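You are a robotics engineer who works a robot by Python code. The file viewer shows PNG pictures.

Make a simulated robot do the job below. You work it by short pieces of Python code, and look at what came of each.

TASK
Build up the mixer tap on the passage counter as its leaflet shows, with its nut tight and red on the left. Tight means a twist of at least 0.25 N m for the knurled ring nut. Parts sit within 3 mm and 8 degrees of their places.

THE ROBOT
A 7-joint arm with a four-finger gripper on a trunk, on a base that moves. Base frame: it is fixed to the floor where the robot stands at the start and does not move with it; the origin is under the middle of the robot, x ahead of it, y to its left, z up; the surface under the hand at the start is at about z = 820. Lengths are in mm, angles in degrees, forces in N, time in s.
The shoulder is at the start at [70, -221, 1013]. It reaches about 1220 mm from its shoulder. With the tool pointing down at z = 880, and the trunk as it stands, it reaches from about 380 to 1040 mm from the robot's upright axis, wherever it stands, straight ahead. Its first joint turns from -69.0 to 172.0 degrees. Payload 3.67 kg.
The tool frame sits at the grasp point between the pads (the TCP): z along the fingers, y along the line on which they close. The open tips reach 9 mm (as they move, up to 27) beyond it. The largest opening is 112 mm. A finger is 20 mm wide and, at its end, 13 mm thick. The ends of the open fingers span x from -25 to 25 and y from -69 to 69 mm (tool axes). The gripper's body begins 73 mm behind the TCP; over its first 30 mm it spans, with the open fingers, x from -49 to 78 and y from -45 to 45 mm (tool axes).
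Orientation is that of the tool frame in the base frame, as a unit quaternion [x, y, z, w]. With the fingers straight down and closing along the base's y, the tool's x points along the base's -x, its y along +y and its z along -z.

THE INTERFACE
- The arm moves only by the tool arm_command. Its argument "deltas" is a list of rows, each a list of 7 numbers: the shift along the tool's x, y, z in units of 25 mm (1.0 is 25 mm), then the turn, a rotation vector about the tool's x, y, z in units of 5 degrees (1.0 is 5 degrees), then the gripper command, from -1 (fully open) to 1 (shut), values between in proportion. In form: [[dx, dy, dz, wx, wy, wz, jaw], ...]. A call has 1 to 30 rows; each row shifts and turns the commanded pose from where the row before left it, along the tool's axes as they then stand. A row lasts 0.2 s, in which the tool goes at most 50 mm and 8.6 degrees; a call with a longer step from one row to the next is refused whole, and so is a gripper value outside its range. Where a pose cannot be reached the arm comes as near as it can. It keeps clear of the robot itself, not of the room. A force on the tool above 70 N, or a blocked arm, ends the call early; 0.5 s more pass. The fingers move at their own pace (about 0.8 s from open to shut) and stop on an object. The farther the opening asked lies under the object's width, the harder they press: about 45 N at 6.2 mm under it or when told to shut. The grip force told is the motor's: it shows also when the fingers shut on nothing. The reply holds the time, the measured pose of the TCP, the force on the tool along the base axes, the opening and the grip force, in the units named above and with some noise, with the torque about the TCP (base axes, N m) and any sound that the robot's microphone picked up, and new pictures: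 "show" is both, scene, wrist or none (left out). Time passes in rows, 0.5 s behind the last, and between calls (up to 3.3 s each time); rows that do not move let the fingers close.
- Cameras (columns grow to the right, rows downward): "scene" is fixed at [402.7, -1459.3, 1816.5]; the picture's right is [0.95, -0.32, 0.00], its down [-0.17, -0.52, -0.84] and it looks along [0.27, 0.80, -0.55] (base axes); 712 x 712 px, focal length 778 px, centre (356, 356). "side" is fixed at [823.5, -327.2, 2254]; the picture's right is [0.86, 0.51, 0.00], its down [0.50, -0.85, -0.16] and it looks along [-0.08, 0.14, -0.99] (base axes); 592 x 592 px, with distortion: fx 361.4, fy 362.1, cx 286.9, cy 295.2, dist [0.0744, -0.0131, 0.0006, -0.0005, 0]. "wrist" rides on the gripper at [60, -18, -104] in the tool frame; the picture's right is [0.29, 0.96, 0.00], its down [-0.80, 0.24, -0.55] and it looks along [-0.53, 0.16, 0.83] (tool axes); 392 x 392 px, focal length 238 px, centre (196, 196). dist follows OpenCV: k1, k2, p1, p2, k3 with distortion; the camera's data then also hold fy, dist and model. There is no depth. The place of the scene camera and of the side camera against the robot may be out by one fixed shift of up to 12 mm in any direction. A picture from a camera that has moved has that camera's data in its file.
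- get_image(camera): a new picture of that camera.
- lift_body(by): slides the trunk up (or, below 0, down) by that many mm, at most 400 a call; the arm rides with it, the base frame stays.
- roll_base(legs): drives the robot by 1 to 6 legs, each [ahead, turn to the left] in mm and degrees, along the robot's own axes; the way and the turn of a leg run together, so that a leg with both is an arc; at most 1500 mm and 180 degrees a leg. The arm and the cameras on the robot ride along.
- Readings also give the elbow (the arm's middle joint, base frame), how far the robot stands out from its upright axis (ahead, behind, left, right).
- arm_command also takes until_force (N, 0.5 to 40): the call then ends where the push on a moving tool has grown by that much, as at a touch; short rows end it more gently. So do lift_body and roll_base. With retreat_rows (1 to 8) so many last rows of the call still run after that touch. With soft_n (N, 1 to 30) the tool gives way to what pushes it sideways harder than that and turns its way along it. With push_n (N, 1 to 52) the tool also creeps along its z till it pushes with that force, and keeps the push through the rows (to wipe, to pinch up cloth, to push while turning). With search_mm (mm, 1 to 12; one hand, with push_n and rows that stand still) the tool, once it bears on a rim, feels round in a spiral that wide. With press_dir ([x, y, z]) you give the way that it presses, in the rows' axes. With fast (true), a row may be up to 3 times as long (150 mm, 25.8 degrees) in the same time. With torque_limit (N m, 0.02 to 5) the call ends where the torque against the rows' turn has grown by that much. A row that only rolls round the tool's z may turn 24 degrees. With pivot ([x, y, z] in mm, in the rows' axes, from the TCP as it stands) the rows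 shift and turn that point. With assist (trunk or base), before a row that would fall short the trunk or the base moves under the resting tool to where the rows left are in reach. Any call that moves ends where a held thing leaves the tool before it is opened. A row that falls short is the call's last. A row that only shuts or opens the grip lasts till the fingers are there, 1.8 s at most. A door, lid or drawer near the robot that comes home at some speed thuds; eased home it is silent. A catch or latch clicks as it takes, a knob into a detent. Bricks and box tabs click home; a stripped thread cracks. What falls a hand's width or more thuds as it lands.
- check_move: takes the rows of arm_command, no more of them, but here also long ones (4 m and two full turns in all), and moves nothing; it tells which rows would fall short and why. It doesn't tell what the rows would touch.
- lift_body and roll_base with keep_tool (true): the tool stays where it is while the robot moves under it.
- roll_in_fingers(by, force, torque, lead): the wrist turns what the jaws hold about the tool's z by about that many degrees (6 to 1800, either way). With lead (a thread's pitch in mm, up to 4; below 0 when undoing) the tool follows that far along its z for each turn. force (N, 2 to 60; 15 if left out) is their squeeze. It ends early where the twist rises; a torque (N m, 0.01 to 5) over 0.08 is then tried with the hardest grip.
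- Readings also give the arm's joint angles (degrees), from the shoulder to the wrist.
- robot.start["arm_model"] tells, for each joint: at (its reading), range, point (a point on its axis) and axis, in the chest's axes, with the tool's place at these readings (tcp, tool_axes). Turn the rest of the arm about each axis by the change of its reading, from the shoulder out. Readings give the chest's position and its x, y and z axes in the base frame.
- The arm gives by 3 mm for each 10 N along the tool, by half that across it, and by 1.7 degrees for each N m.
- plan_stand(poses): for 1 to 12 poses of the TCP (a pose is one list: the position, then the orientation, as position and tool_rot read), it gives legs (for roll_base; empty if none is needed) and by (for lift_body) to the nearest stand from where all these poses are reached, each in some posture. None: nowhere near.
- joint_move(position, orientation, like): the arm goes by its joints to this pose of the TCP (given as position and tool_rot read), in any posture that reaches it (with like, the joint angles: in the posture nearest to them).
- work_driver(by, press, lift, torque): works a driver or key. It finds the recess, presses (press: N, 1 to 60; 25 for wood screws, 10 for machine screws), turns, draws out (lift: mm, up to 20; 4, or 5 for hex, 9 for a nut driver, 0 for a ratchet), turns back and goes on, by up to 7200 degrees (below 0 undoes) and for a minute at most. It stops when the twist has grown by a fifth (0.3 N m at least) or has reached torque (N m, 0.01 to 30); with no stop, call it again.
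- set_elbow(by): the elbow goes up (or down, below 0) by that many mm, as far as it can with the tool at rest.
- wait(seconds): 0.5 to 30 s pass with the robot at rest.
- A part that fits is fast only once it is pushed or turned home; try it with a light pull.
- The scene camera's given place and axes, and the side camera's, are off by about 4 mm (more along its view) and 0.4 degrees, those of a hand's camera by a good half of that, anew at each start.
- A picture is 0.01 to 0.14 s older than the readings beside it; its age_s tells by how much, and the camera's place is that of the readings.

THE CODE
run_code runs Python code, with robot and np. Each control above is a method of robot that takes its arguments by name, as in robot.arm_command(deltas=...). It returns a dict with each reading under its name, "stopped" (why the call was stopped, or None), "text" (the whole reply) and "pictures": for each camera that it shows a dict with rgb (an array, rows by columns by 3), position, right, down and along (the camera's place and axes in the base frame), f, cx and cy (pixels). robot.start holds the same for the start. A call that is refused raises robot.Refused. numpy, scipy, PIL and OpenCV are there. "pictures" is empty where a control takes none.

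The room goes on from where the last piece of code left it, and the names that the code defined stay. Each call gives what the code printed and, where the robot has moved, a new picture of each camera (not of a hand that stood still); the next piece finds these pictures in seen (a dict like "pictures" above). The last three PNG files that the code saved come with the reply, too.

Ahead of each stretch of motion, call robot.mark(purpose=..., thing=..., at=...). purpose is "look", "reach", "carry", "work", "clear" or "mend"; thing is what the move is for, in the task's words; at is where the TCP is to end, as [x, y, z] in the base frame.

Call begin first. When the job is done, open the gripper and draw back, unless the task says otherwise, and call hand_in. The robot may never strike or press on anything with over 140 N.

Request:
begin()

```text
The code runs in /workdir/runs/start0.
time: 0.0
position: [449.9, 208.5, 1228.4]
tool_rot: [0.0, 1.0, 0.0, 0.001]
contact_force: [-0.3, -0.2, 0.3]
torque: [-0.01, -0.02, -0.01]
finger_gap: 111.9
grip_force: 0.0
joint angles: [133.8, 9.0, 95.8, 96.6, 134.7, 95.8, -87.7]
elbow: [442.4, -265.2, 1374.8]
trunk travel left (down, up): [-461.0, 379.0]
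robot x, y, heading: [1.1, -1.5, -0.3]
stands out: [537.0, 280.0, 300.0, 333.0]
chest position: [0.9, -0.5, 1013.0]
chest axes: [[1.0, 0.0, -0.0002], [0.0, 1.0, 0.0002], [0.0002, -0.0002, 1.0]]
at 0 s; pictures: scene, wrist, side
```

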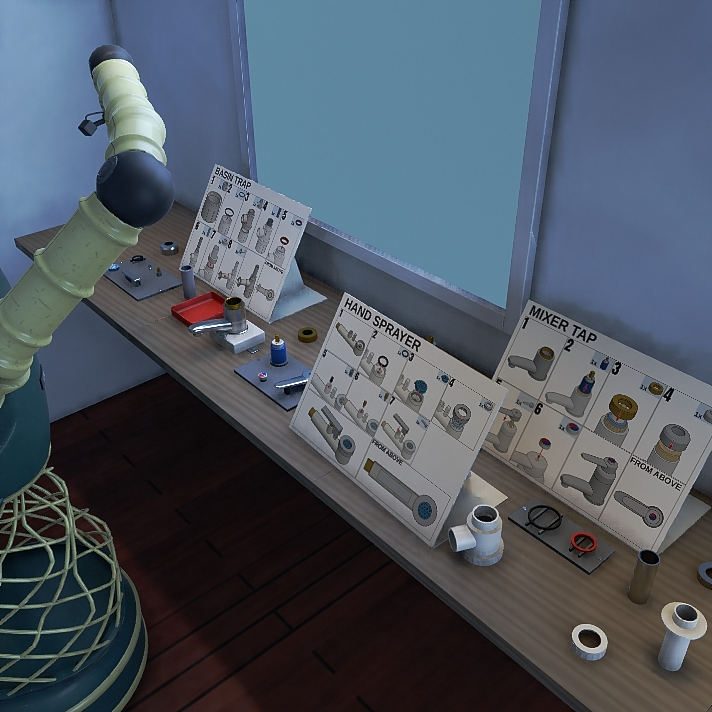

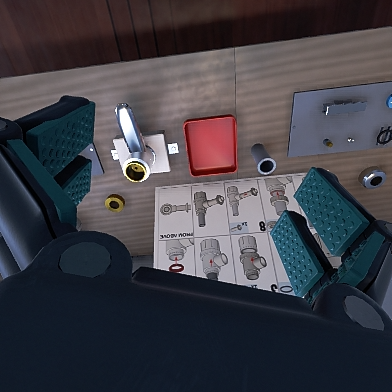

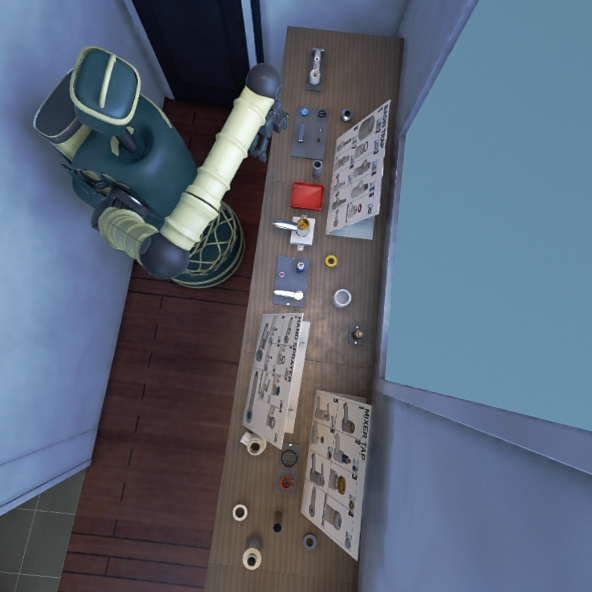

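```python
from PIL import Image
import cv2, json
S=robot.start
print(S.keys())
print(S['arm_model'])
for k,v in S['pictures'].items():
    print(k,{a:b for a,b in v.items() if a!='rgb'})
def crop(p,box,scale,name):
    im=Image.fromarray(p['rgb'] if isinstance(p,dict) else p).crop(box)
    im=im.resize((int(im.width*scale),int(im.height*scale)),Image.LANCZOS); im.save(name)
def avg(cam,n=8):
    ps=[robot.get_image(camera=cam)['pictures'][cam] for i in range(n)]
    p=dict(ps[-1]); p['rgb']=np.mean([q['rgb'].astype(float) for q in ps],0).round().astype(np.uint8); return p
sc=avg('scene'); sd=avg('side'); wr=avg('wrist')
crop(sc,(470,285,712,565),4.5,'a.png')
crop(sc,(160,250,360,430),5,'b.png')
crop(sd,(255,170,385,360),6,'c.png')
```

```text
dict_keys(['stopped', 'text', 'time', 'position', 'tool_rot', 'contact_force', 'torque', 'finger_gap', 'grip_force', 'joint angles', 'elbow', 'trunk travel left (down, up)', 'robot x, y, heading', 'stands out', 'chest position', 'chest axes', 'pictures', 'arm_model'])
{'at': [133.81, 9.0, 95.78, 96.57, 134.7, 95.8, -87.74], 'range': [[-66.0, 170.0], [-23.0, 147.0], [-147.0, 147.0], [2.0, 144.0], [-164.0, 164.0], [-115.0, 115.0], [-172.0, 172.0]], 'point': [[69.8, -136.0, 0.1], [69.8, -221.3, 0.1], [181.0, -245.7, 106.8], [442.0, -266.7, 362.3], [462.0, -115.6, 403.4], [449.2, 208.9, 436.3], [449.2, 208.9, 381.3]], 'axis': [[0.0, -1.0, 0.0002], [0.6923, -0.0001, -0.7216], [0.7127, -0.1564, 0.6838], [-0.7002, -0.0994, 0.707], [-0.0392, 0.9941, 0.1009], [-0.9992, -0.0394, -0.0002], [0.0002, -0.0002, -1.0]], 'slides': [False, False, False, False, False, False, False], 'tcp': [449.3, 208.9, 214.8], 'tool_axes': [[-1.0, 0.0001, -0.0002], [0.0001, 1.0, -0.0002], [0.0002, -0.0002, -1.0]]}
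scene {'position': array([  402.7, -1459.3,  1816.5]), 'right': array([ 0.9487, -0.3161,  0.    ]), 'down': array([-0.1723, -0.517 , -0.8385]), 'along': array([ 0.265 ,  0.7955, -0.545 ]), 'f': 777.5, 'cx': 356.0, 'cy': 356.0, 'age_s': 0.103}
wrist {'position': array([ 388.8,  190.8, 1331.1]), 'right': array([-0.2877,  0.9577, -0.0011]), 'down': array([0.7967, 0.24  , 0.5547]), 'along': array([ 0.5315,  0.1588, -0.8321]), 'f': 238.4, 'cx': 196.0, 'cy': 196.0, 'age_s': 0.031}
side {'position': array([ 823.5, -327.2, 2254. ]), 'right': array([0.8611, 0.5084, 0.    ]), 'down': array([ 0.5015, -0.8494, -0.1641]), 'along': array([-0.0834,  0.1413, -0.9864]), 'f': 361.4, 'cx': 286.9, 'cy': 295.2, 'fy': 362.1, 'dist': array([ 0.0744, -0.0131,  0.0006, -0.0005,  0.    ]), 'model': 'radial', 'age_s': 0.06}
at 0 s; pictures: a.png, b.png, c.png
```

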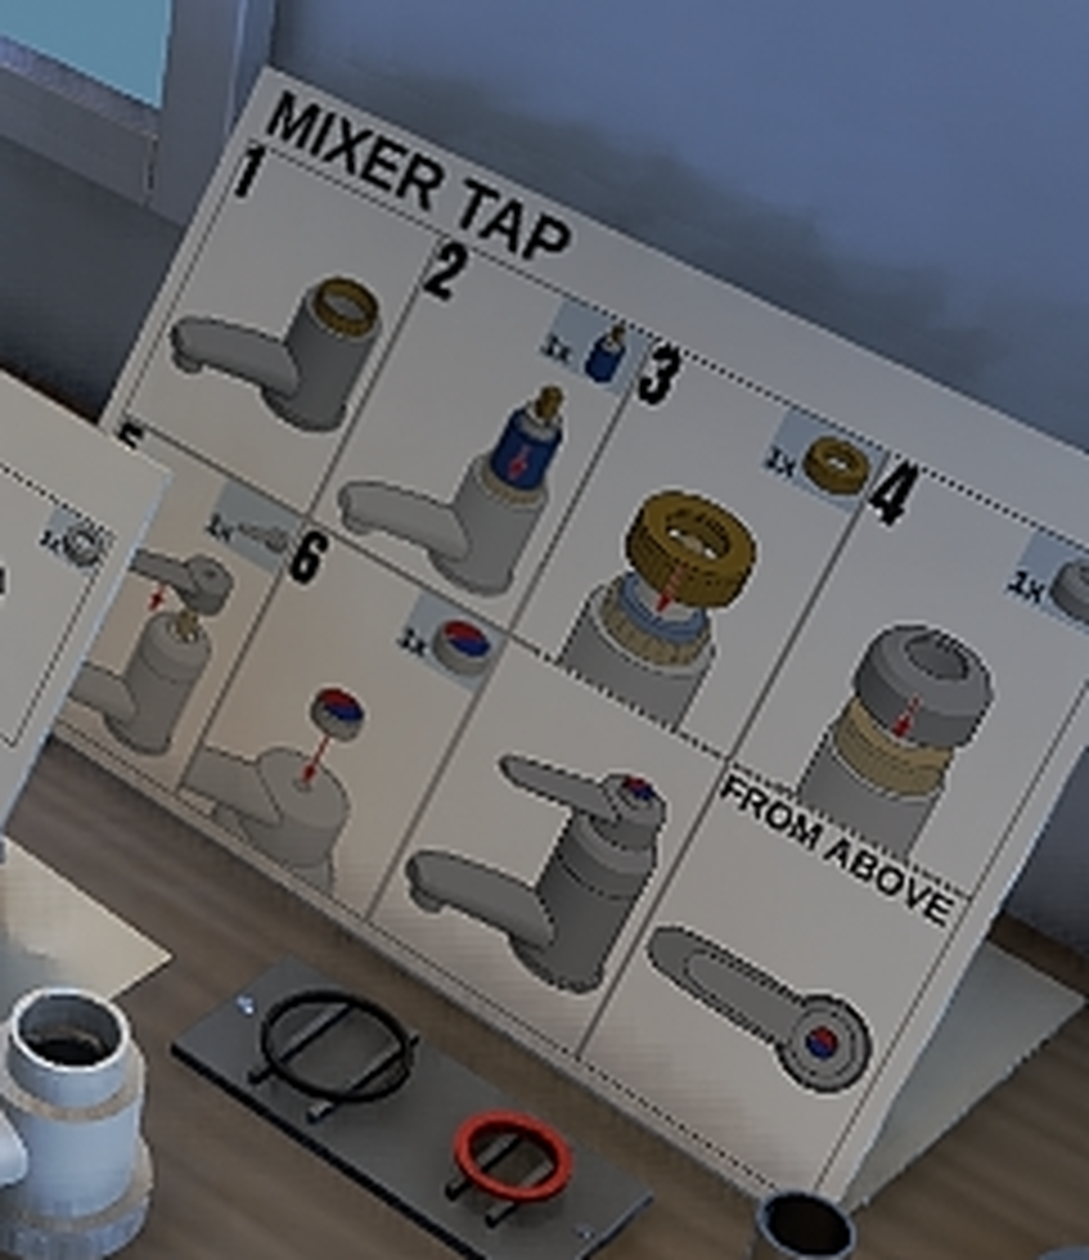

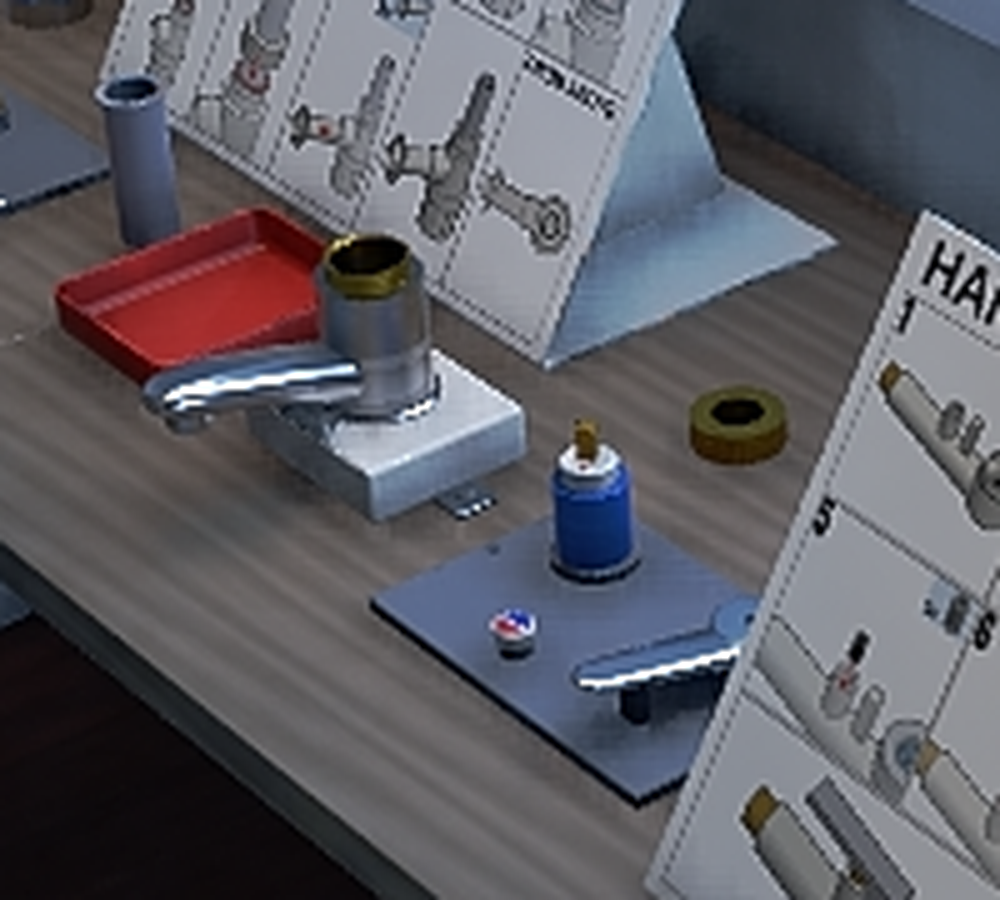

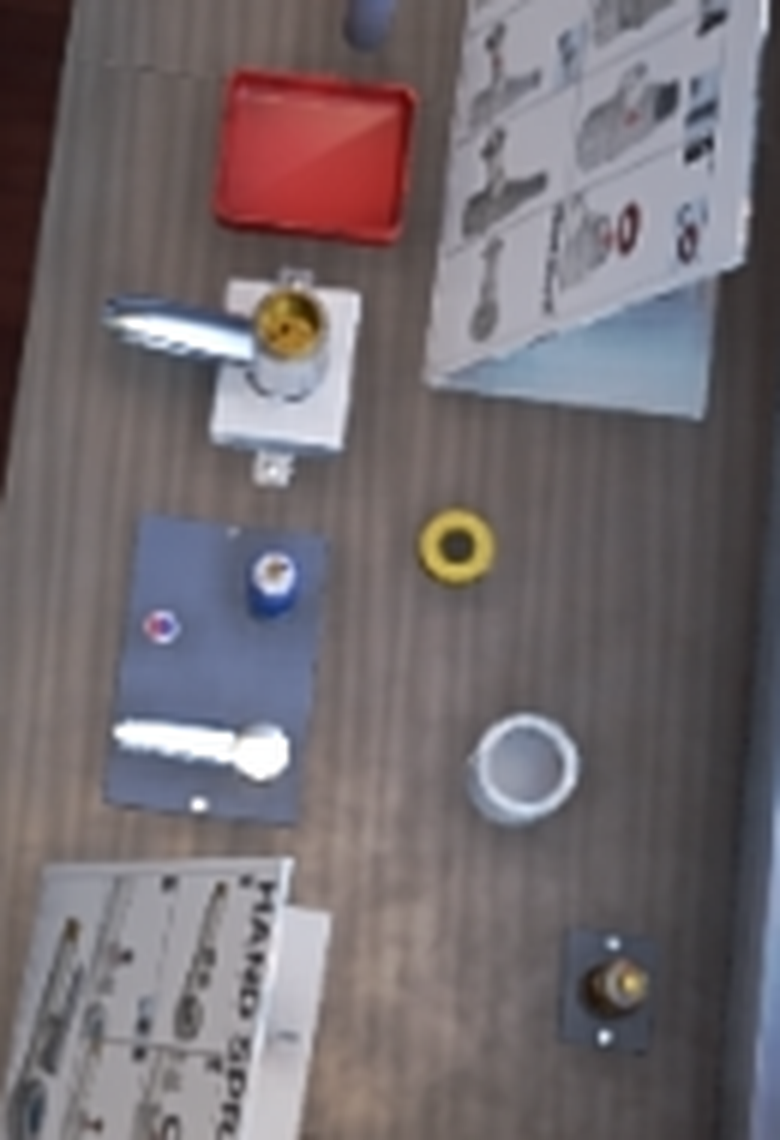

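```python
crop(sc,(90,215,230,325),7,'a.png')
crop(wr,(270,70,392,210),7,'b.png')
crop(sd,(280,35,400,190),6,'c.png')
```

```text
at 0 s; pictures: a.png, b.png, c.png
```

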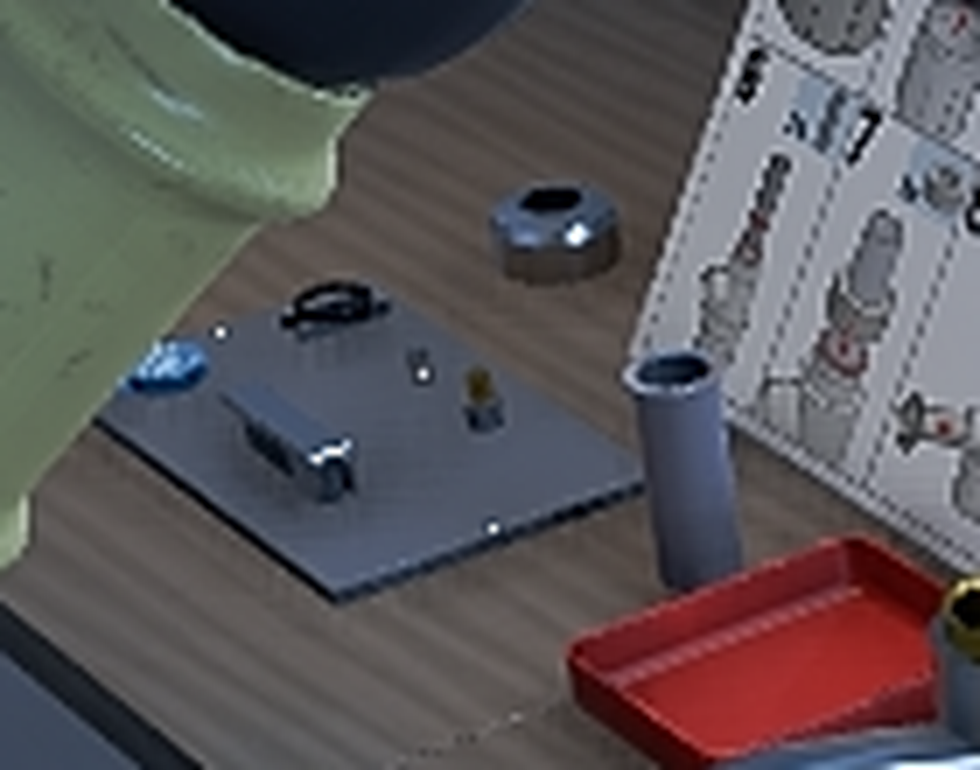

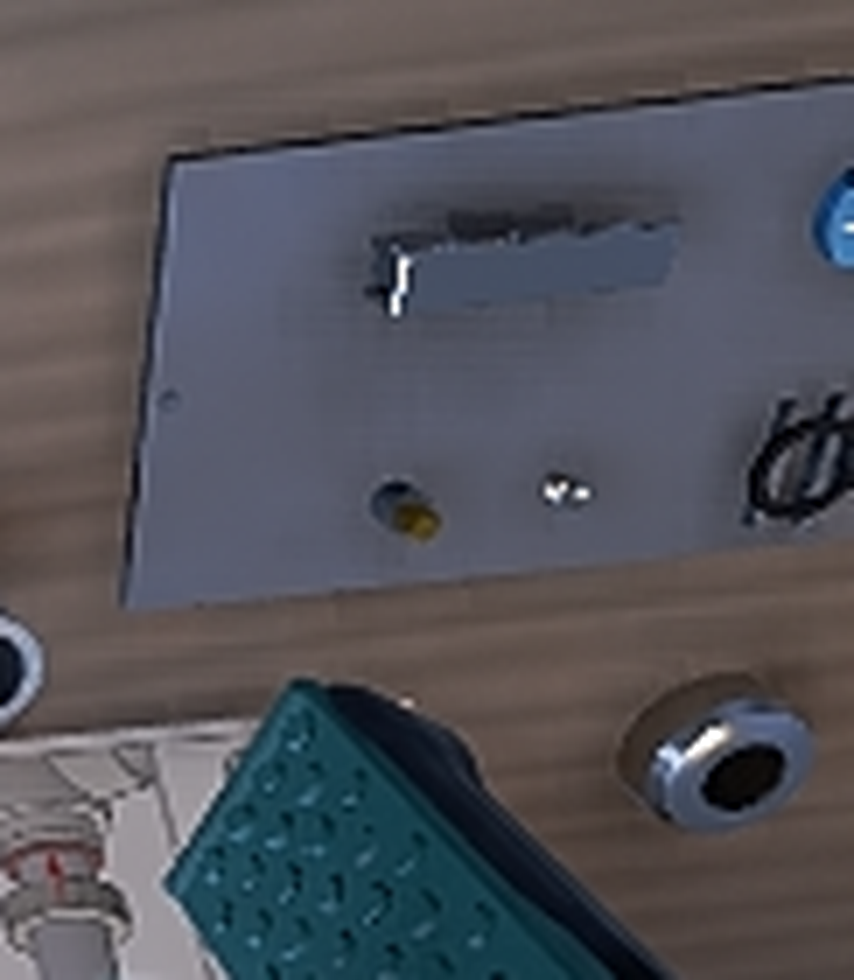

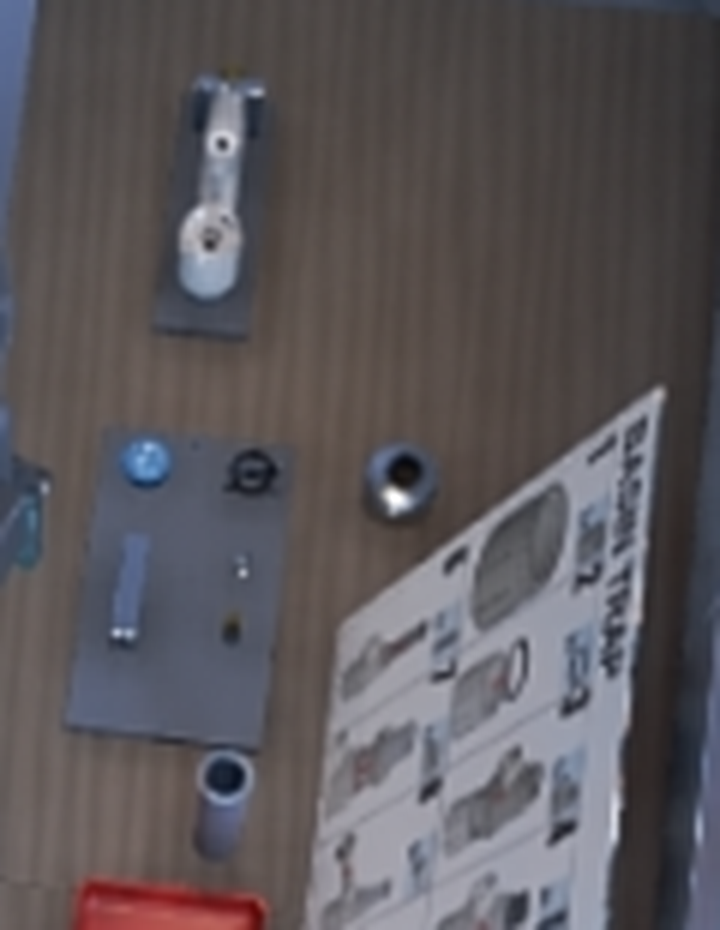

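```python
crop(sc,(540,520,712,690),6,'a.png')
crop(wr,(80,90,200,220),8,'b.png')
crop(sd,(220,380,385,585),5.5,'c.png')
```

```text
at 0 s; pictures: a.png, b.png, c.png
```

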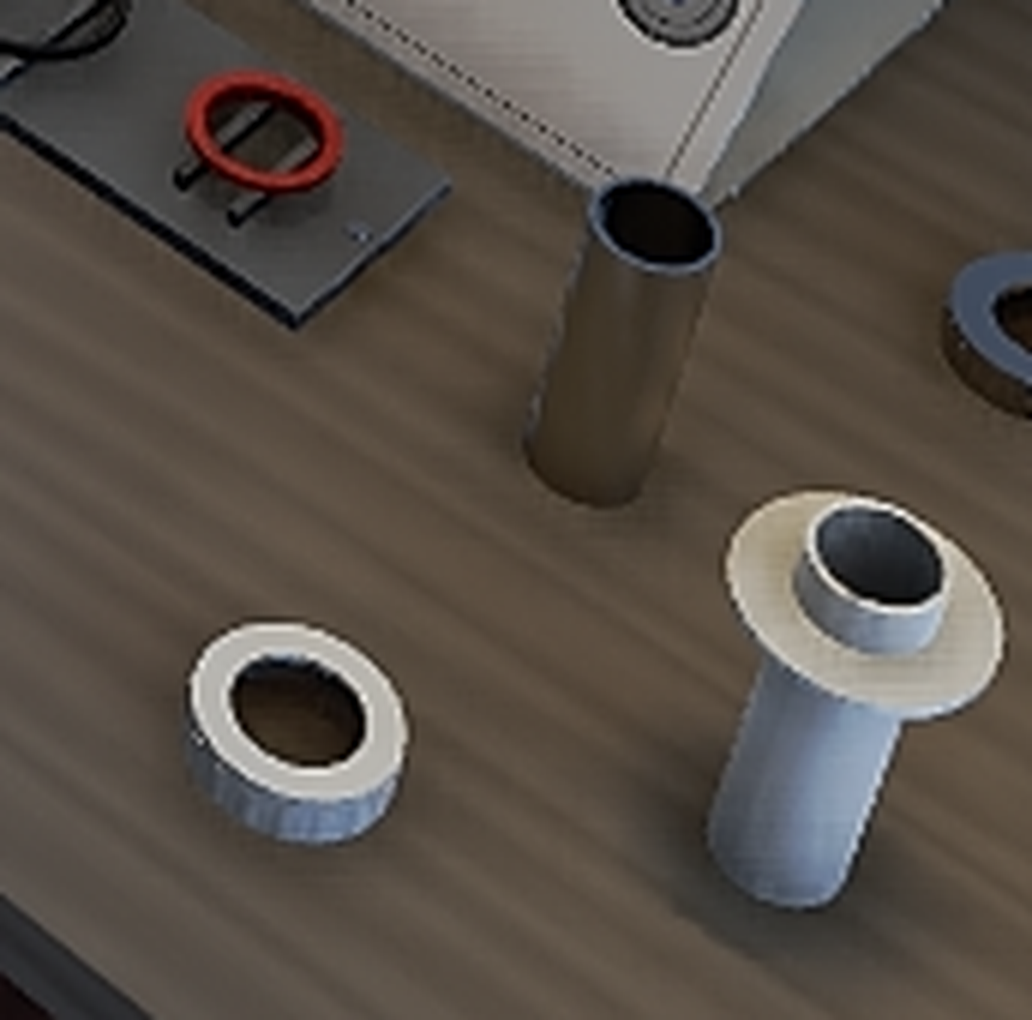

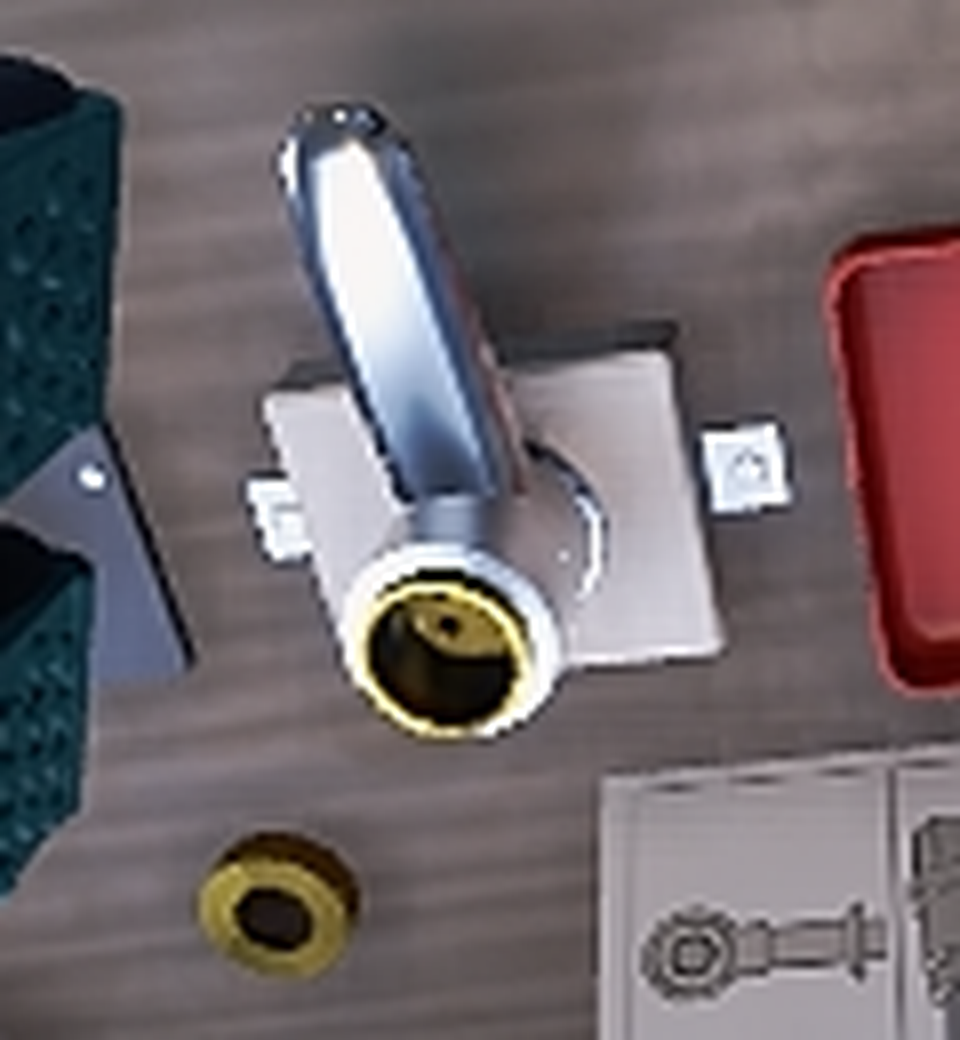

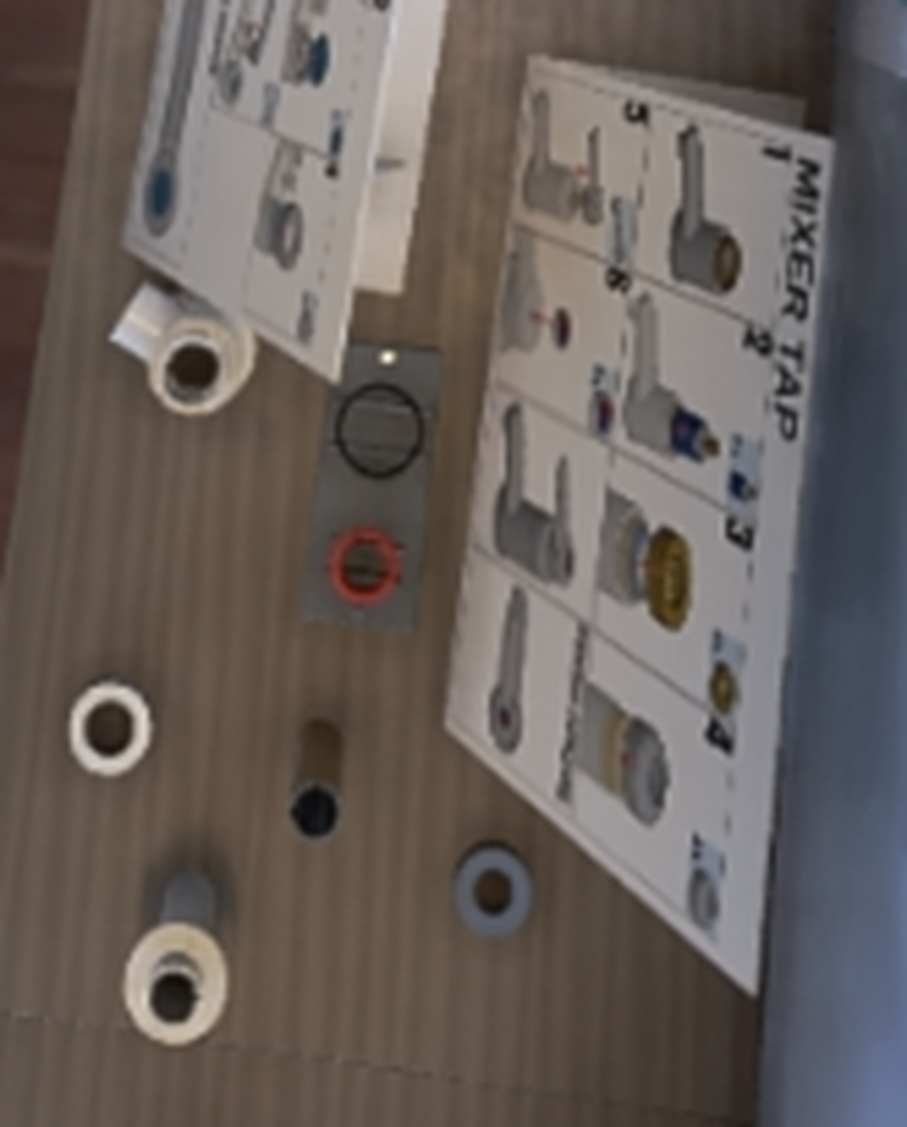

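```python
from scipy.spatial.transform import Rotation as Rot
np.set_printoptions(precision=2,suppress=True,linewidth=160)
def ray(p,u,v):
    fx=p['f']; fy=p.get('fy',fx)
    if 'dist' in p:
        K=np.array([[fx,0,p['cx']],[0,fy,p['cy']],[0,0,1.]])
        x,y=cv2.undistortPoints(np.array([[[u,v]]],float),K,np.array(p['dist'],float))[0,0]
    else: x,y=(u-p['cx'])/fx,(v-p['cy'])/fy
    d=x*np.array(p['right'])+y*np.array(p['down'])+np.array(p['along'])
    return np.array(p['position'],float),d/np.linalg.norm(d)
def proj(p,X):
    X=np.atleast_2d(X)-p['position']
    z=X@p['along']; x=X@p['right']/z; y=X@p['down']/z
    if 'dist' in p:
        k1,k2,p1,p2,k3=p['dist']; r2=x*x+y*y; s=1+k1*r2+k2*r2**2
        x,y=x*s+2*p1*x*y+p2*(r2+2*x*x), y*s+p1*(r2+2*y*y)+2*p2*x*y
    return np.stack([p['cx']+p['f']*x,p['cy']+p.get('fy',p['f'])*y],-1)
def onz(p,u,v,z):
    o,d=ray(p,u,v); return o+d*(z-o[2])/d[2]
def tri(*obs):
    A=np.zeros((3,3));b=np.zeros(3)
    for p,u,v in obs:
        o,d=ray(p,u,v); M=np.eye(3)-np.outer(d,d);A+=M;b+=M@o
    X=np.linalg.solve(A,b)
    return X,[np.round(proj(p,X)[0]-[u,v],1) for p,u,v in obs]
SC=lambda x,y:(sc,160+x/5,250+y/5)
SD=lambda x,y:(sd,255+x/6,170+y/6)
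WR=lambda x,y:(wr,80+x/8,90+y/8)
print('body top',tri(SC(367,256),SD(289,322),WR(447,660)))
print('nut top',tri(SC(738,410),SD(457,545),WR(273,918)))
print('stem top',tri(SC(585,424),SD(277,568)))
print('cart white',tri(SC(589,459),SD(274,573)))
print('cap',tri(SC(513,623),SD(161,626)))
print('lever hub',tri(SC(738,618),SD(263,752)))
print('lever tip',tri(SC(577,675),SD(114,732)))
print('dome',tri((sc,90+551/7,215+200/7),(sd,280+404/6,35+470/6),(wr,270+742/7,70+775/7)))
print('block corner',tri(SC(372,477),SD(211,436),WR(266,400)))
print('block corner2',tri(SC(524,412),SD(344,444)))
print('plate corner',tri(SC(371,600),SD(143,514),WR(100,425)))
print('leaflet corner',tri(SC(545,365),SD(424,382),WR(604,778)))
print('pipe top',tri(SC(130,90),(sd,280+226/6,35+775/6),(wr,266,166)))
print('trap leaflet top R',tri((sc,312,208),SD(745,262)))
print('trap leaflet top L',tri((sc,216,164),(sd,280+663/6,35+385/6)))
print('trap leaflet bot L',onz(sd,280+338/6,35+625/6,822))
print('spray leaflet top L',tri((sc,345,292),SD(292,858)))
print('spray leaflet bot L',tri((sc,290,427),SD(45,866)))
print('cup',onz(*SD(527,765),880), 'other',onz(*SD(628,983),880))
print('spout tip',tri(SC(150,392),SD(105,313),WR(335,105)))
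for uv in [(287,27),(255,250),(205,590),(403,38),(358,590)]: print(uv,onz(sd,*uv,820))
crop(sd,(335,315,380,355),20,'a.png')
crop(sc,(410,320,450,360),20,'b.png')
crop(sc,(245,325,315,400),14,'c.png')
```

```text
body top (array([628.15, 138.05, 932.59]), [array([-2.3,  1.8]), array([ 1.6, -0.9]), array([-2.8,  0.7])])
nut top (array([790.06,  89.94, 844.07]), [array([-2.6,  2.2]), array([ 1.4, -0.5]), array([-1.8,  1.3])])
stem top (array([699.46,  -7.59, 916.69]), [array([-1. , -0.1]), array([0.4, 0.4])])
cart white (array([698.98,  -7.51, 898.64]), [array([-1.6, -0.1]), array([0.6, 0.7])])
cap (array([648.86, -66.75, 859.31]), [array([-1.4, -0.1]), array([0.5, 0.6])])
lever hub (array([ 744.92, -104.56,  865.09]), [array([0.7, 0.1]), array([-0.2, -0.3])])
lever tip (array([ 660.53, -145.88,  881.73]), [array([-1.1, -0.1]), array([0.4, 0.5])])
dome (array([534.67, 658.1 , 866.51]), [array([-1.8,  0.9]), array([0.1, 0.4]), array([-0.2,  2.3])])
block corner (array([611.39,  70.95, 854.12]), [array([-2. ,  1.9]), array([ 1.6, -1. ]), array([-2.9,  0.3])])
block corner2 (array([691.5 , 100.63, 862.32]), [array([-1.5, -0.2]), array([0.6, 0.7])])
plate corner (array([609.78,  14.14, 836.4 ]), [array([ 2.9, -3.2]), array([ 5.5, -1.2]), array([ -7. , -14.1])])
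leaflet corner (array([714.74, 180.03, 834.01]), [array([-2.9,  1.7]), array([ 1.4, -0.3]), array([-1.7,  1.2])])
pipe top (array([550.88, 377.15, 919.78]), [array([-2. ,  0.8]), array([ 0.5, -0.1]), array([-1.1,  1.7])])
trap leaflet top R (array([ 852.83,  229.42, 1103.23]), [array([-0.8, -0.1]), array([0.4, 0.4])])
trap leaflet top L (array([ 688.67,  607.99, 1104.65]), [array([-0.9, -0.2]), array([0.5, 0.6])])
trap leaflet bot L [541.72 565.08 822.  ]
spray leaflet top L (array([ 803.13, -184.44, 1096.68]), [array([-0.9, -0. ]), array([0.3, 0.4])])
spray leaflet bot L (array([ 663.99, -240.19,  840.41]), [array([-2. , -0.2]), array([0.7, 0.8])])
cup [897.02 -28.74 880.  ] other [1018.75 -117.73  880.  ]
spout tip (array([517.71,  91.58, 906.37]), [array([-2.3,  1.8]), array([ 1.5, -0.9]), array([-3.1,  0.9])])
(287, 27) [ 93.33 911.26 820.  ]
(255, 250) [494.26 -26.77 820.  ]
(205, 590) [  978.97 -1139.     820.  ]
(403, 38) [ 560.81 1118.7   820.  ]
(358, 590) [1428.85 -874.37  820.  ]
at 0 s; pictures: a.png, b.png, c.png
```

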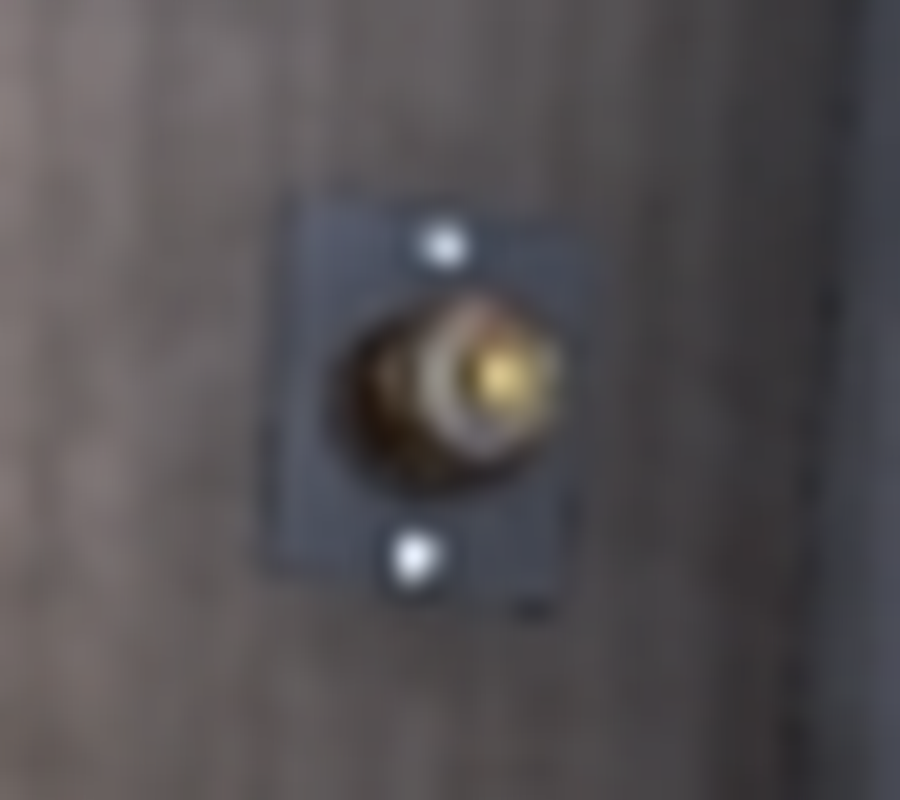

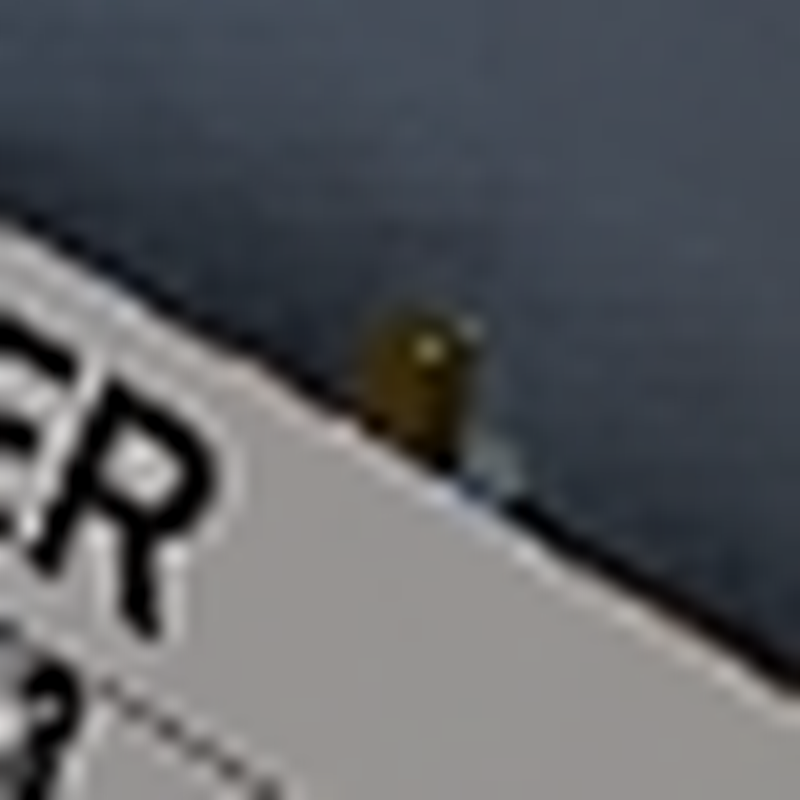

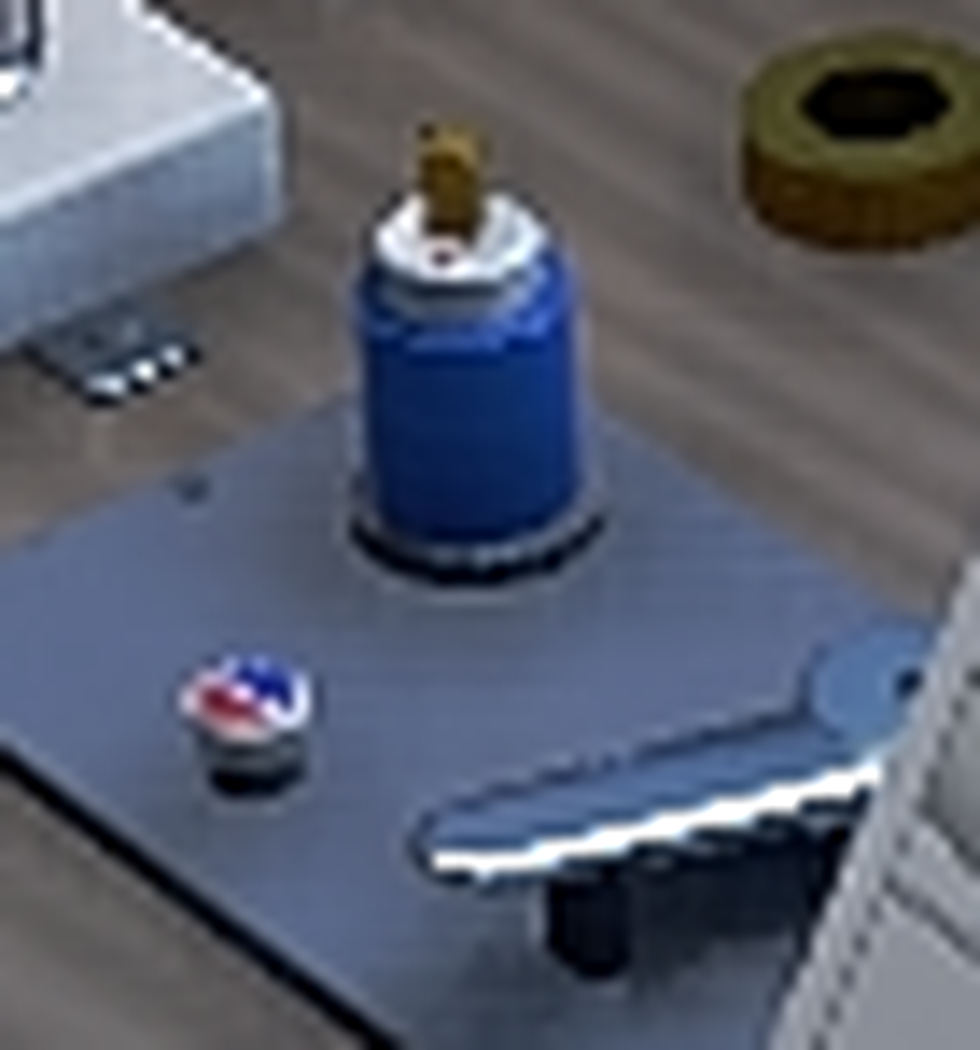

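```python
sc=avg('scene',30)
def gam(p,g=1.0,gain=1.0):
    a=(p['rgb'] if isinstance(p,dict) else p).astype(float)/255
    return (np.clip(a*gain,0,1)**g*255).astype(np.uint8)
g=gam(sc,0.9,1.6)
crop(g,(535,345,625,425),12,'a.png')
crop(g,(590,375,700,480),10,'b.png')
crop(g,(490,395,680,540),6.5,'c.png')
```

```text
at 0 s; pictures: a.png, b.png, c.png
```

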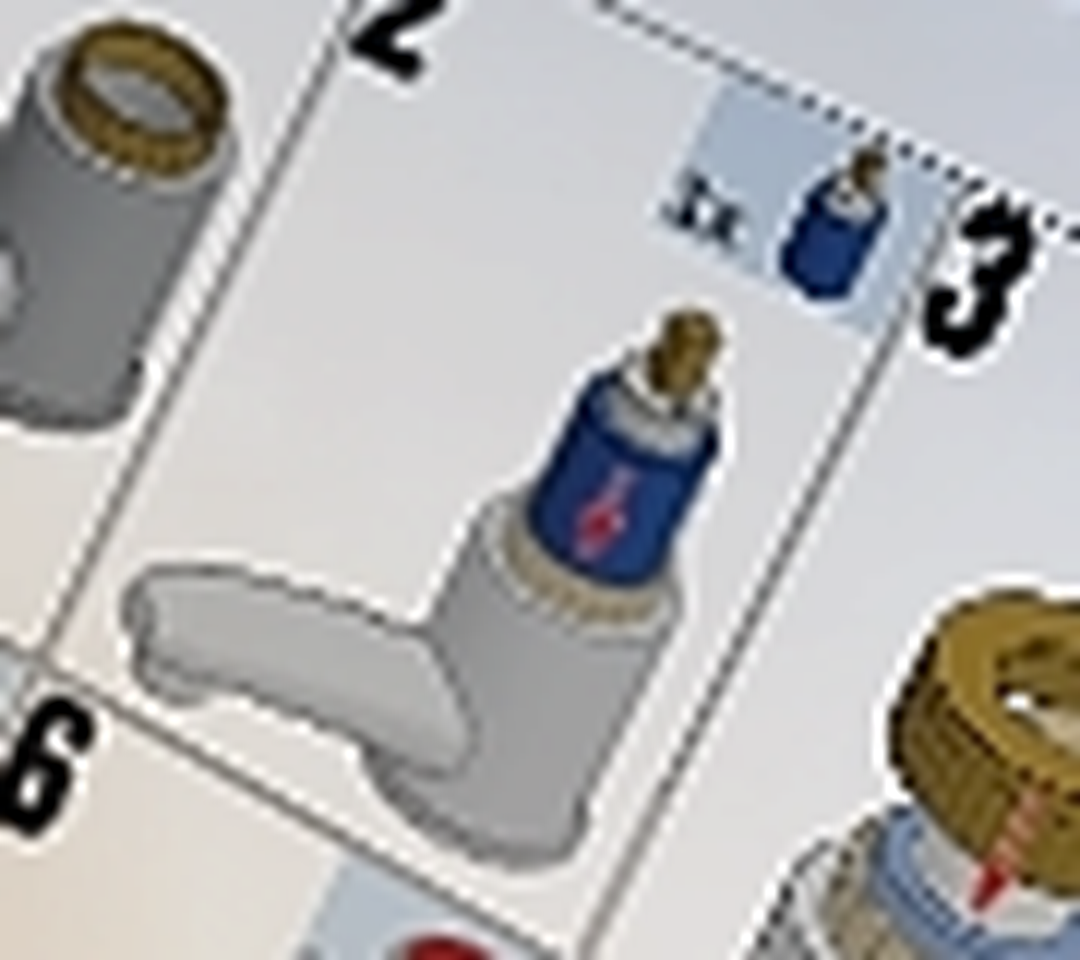

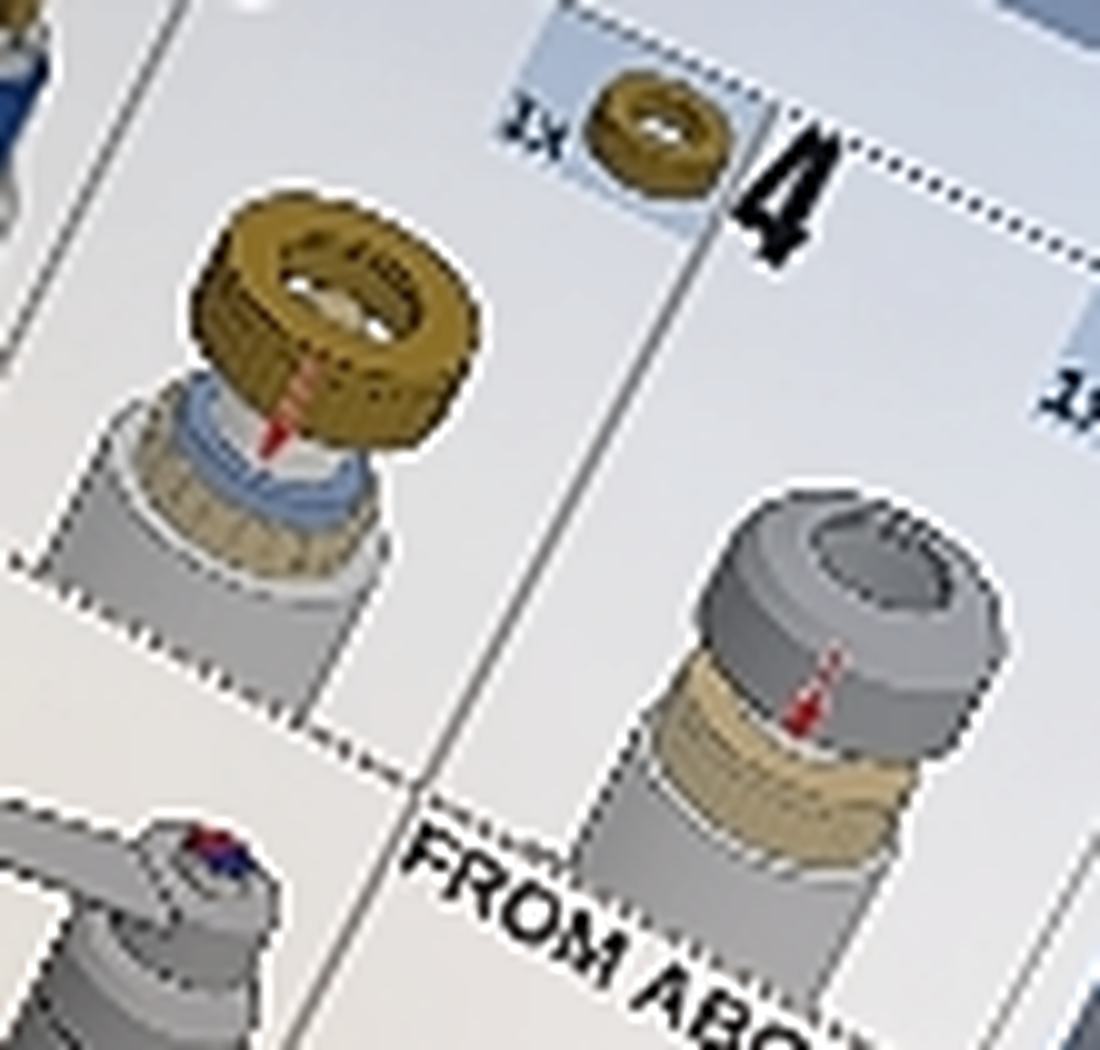

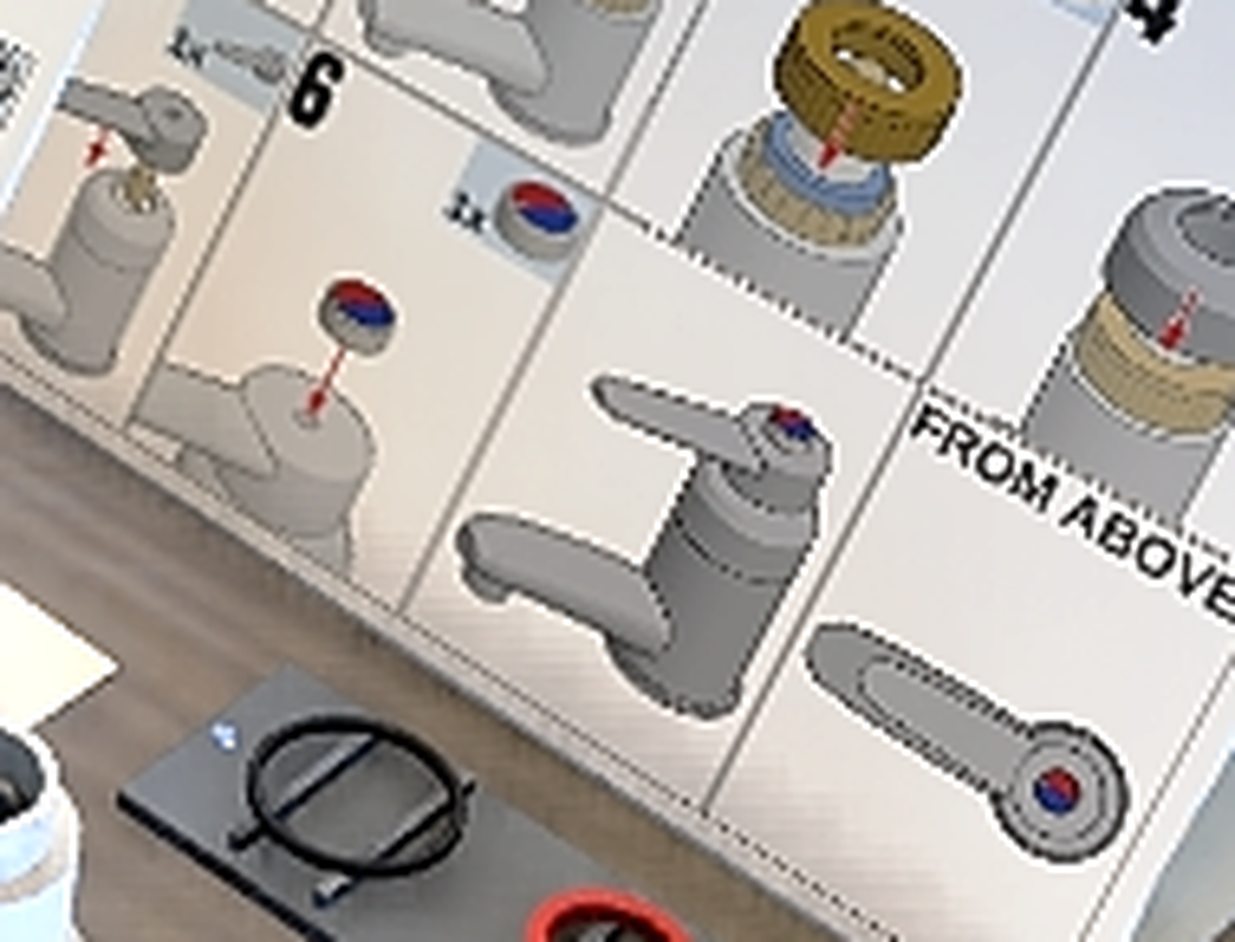

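```python
rs=[robot.get_image(camera='wrist') for i in range(8)]
print(rs[0].keys()); print(rs[0]['text'])
for r in rs: 
    p=r['pictures']['wrist']; print(r.get('position'),p['position'],p['right']*100,p['along']*100)
def Rdown(yaw): return Rot.from_euler('z',yaw,degrees=True)*Rot.from_quat([0,1,0,0])
def pose(p,yaw): return [float(x) for x in p]+[float(x) for x in Rdown(yaw).as_quat()]
P=[pose([628,138,950],23),pose([628,138,1060],23),pose([699,-7,900],23),pose([790,90,855],23),pose([535,658,860],23),pose([535,658,1020],23),pose([745,-105,870],23),pose([649,-67,870],113)]
print(robot.plan_stand(poses=P))
```

```text
dict_keys(['stopped', 'text', 'taken', 'pictures'])
taken
None [ 388.8  190.8 1331.1] [-28.77  95.77  -0.11] [ 53.15  15.88 -83.21]
None [ 388.8  190.8 1331.1] [-28.77  95.77  -0.11] [ 53.15  15.88 -83.21]
None [ 388.8  190.8 1331.1] [-28.77  95.77  -0.11] [ 53.15  15.88 -83.21]
None [ 388.8  190.8 1331.1] [-28.77  95.77  -0.11] [ 53.15  15.88 -83.21]
None [ 388.8  190.8 1331.1] [-28.77  95.77  -0.11] [ 53.15  15.88 -83.21]
None [ 388.8  190.8 1331.1] [-28.77  95.77  -0.11] [ 53.15  15.88 -83.21]
None [ 388.8  190.8 1331.1] [-28.77  95.77  -0.11] [ 53.15  15.88 -83.21]
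None [ 388.8  190.8 1331.1] [-28.77  95.77  -0.11] [ 53.15  15.88 -83.21]
{'stopped': None, 'text': 'legs: [[0.0, 71.6], [237.2, 0.0], [0.0, -71.6]]\nby: 0.0', 'legs': [[0.0, 71.6], [237.2, 0.0], [0.0, -71.6]], 'by': 0.0, 'pictures': {}}
at 0 s; pictures: scene, wrist, side
```

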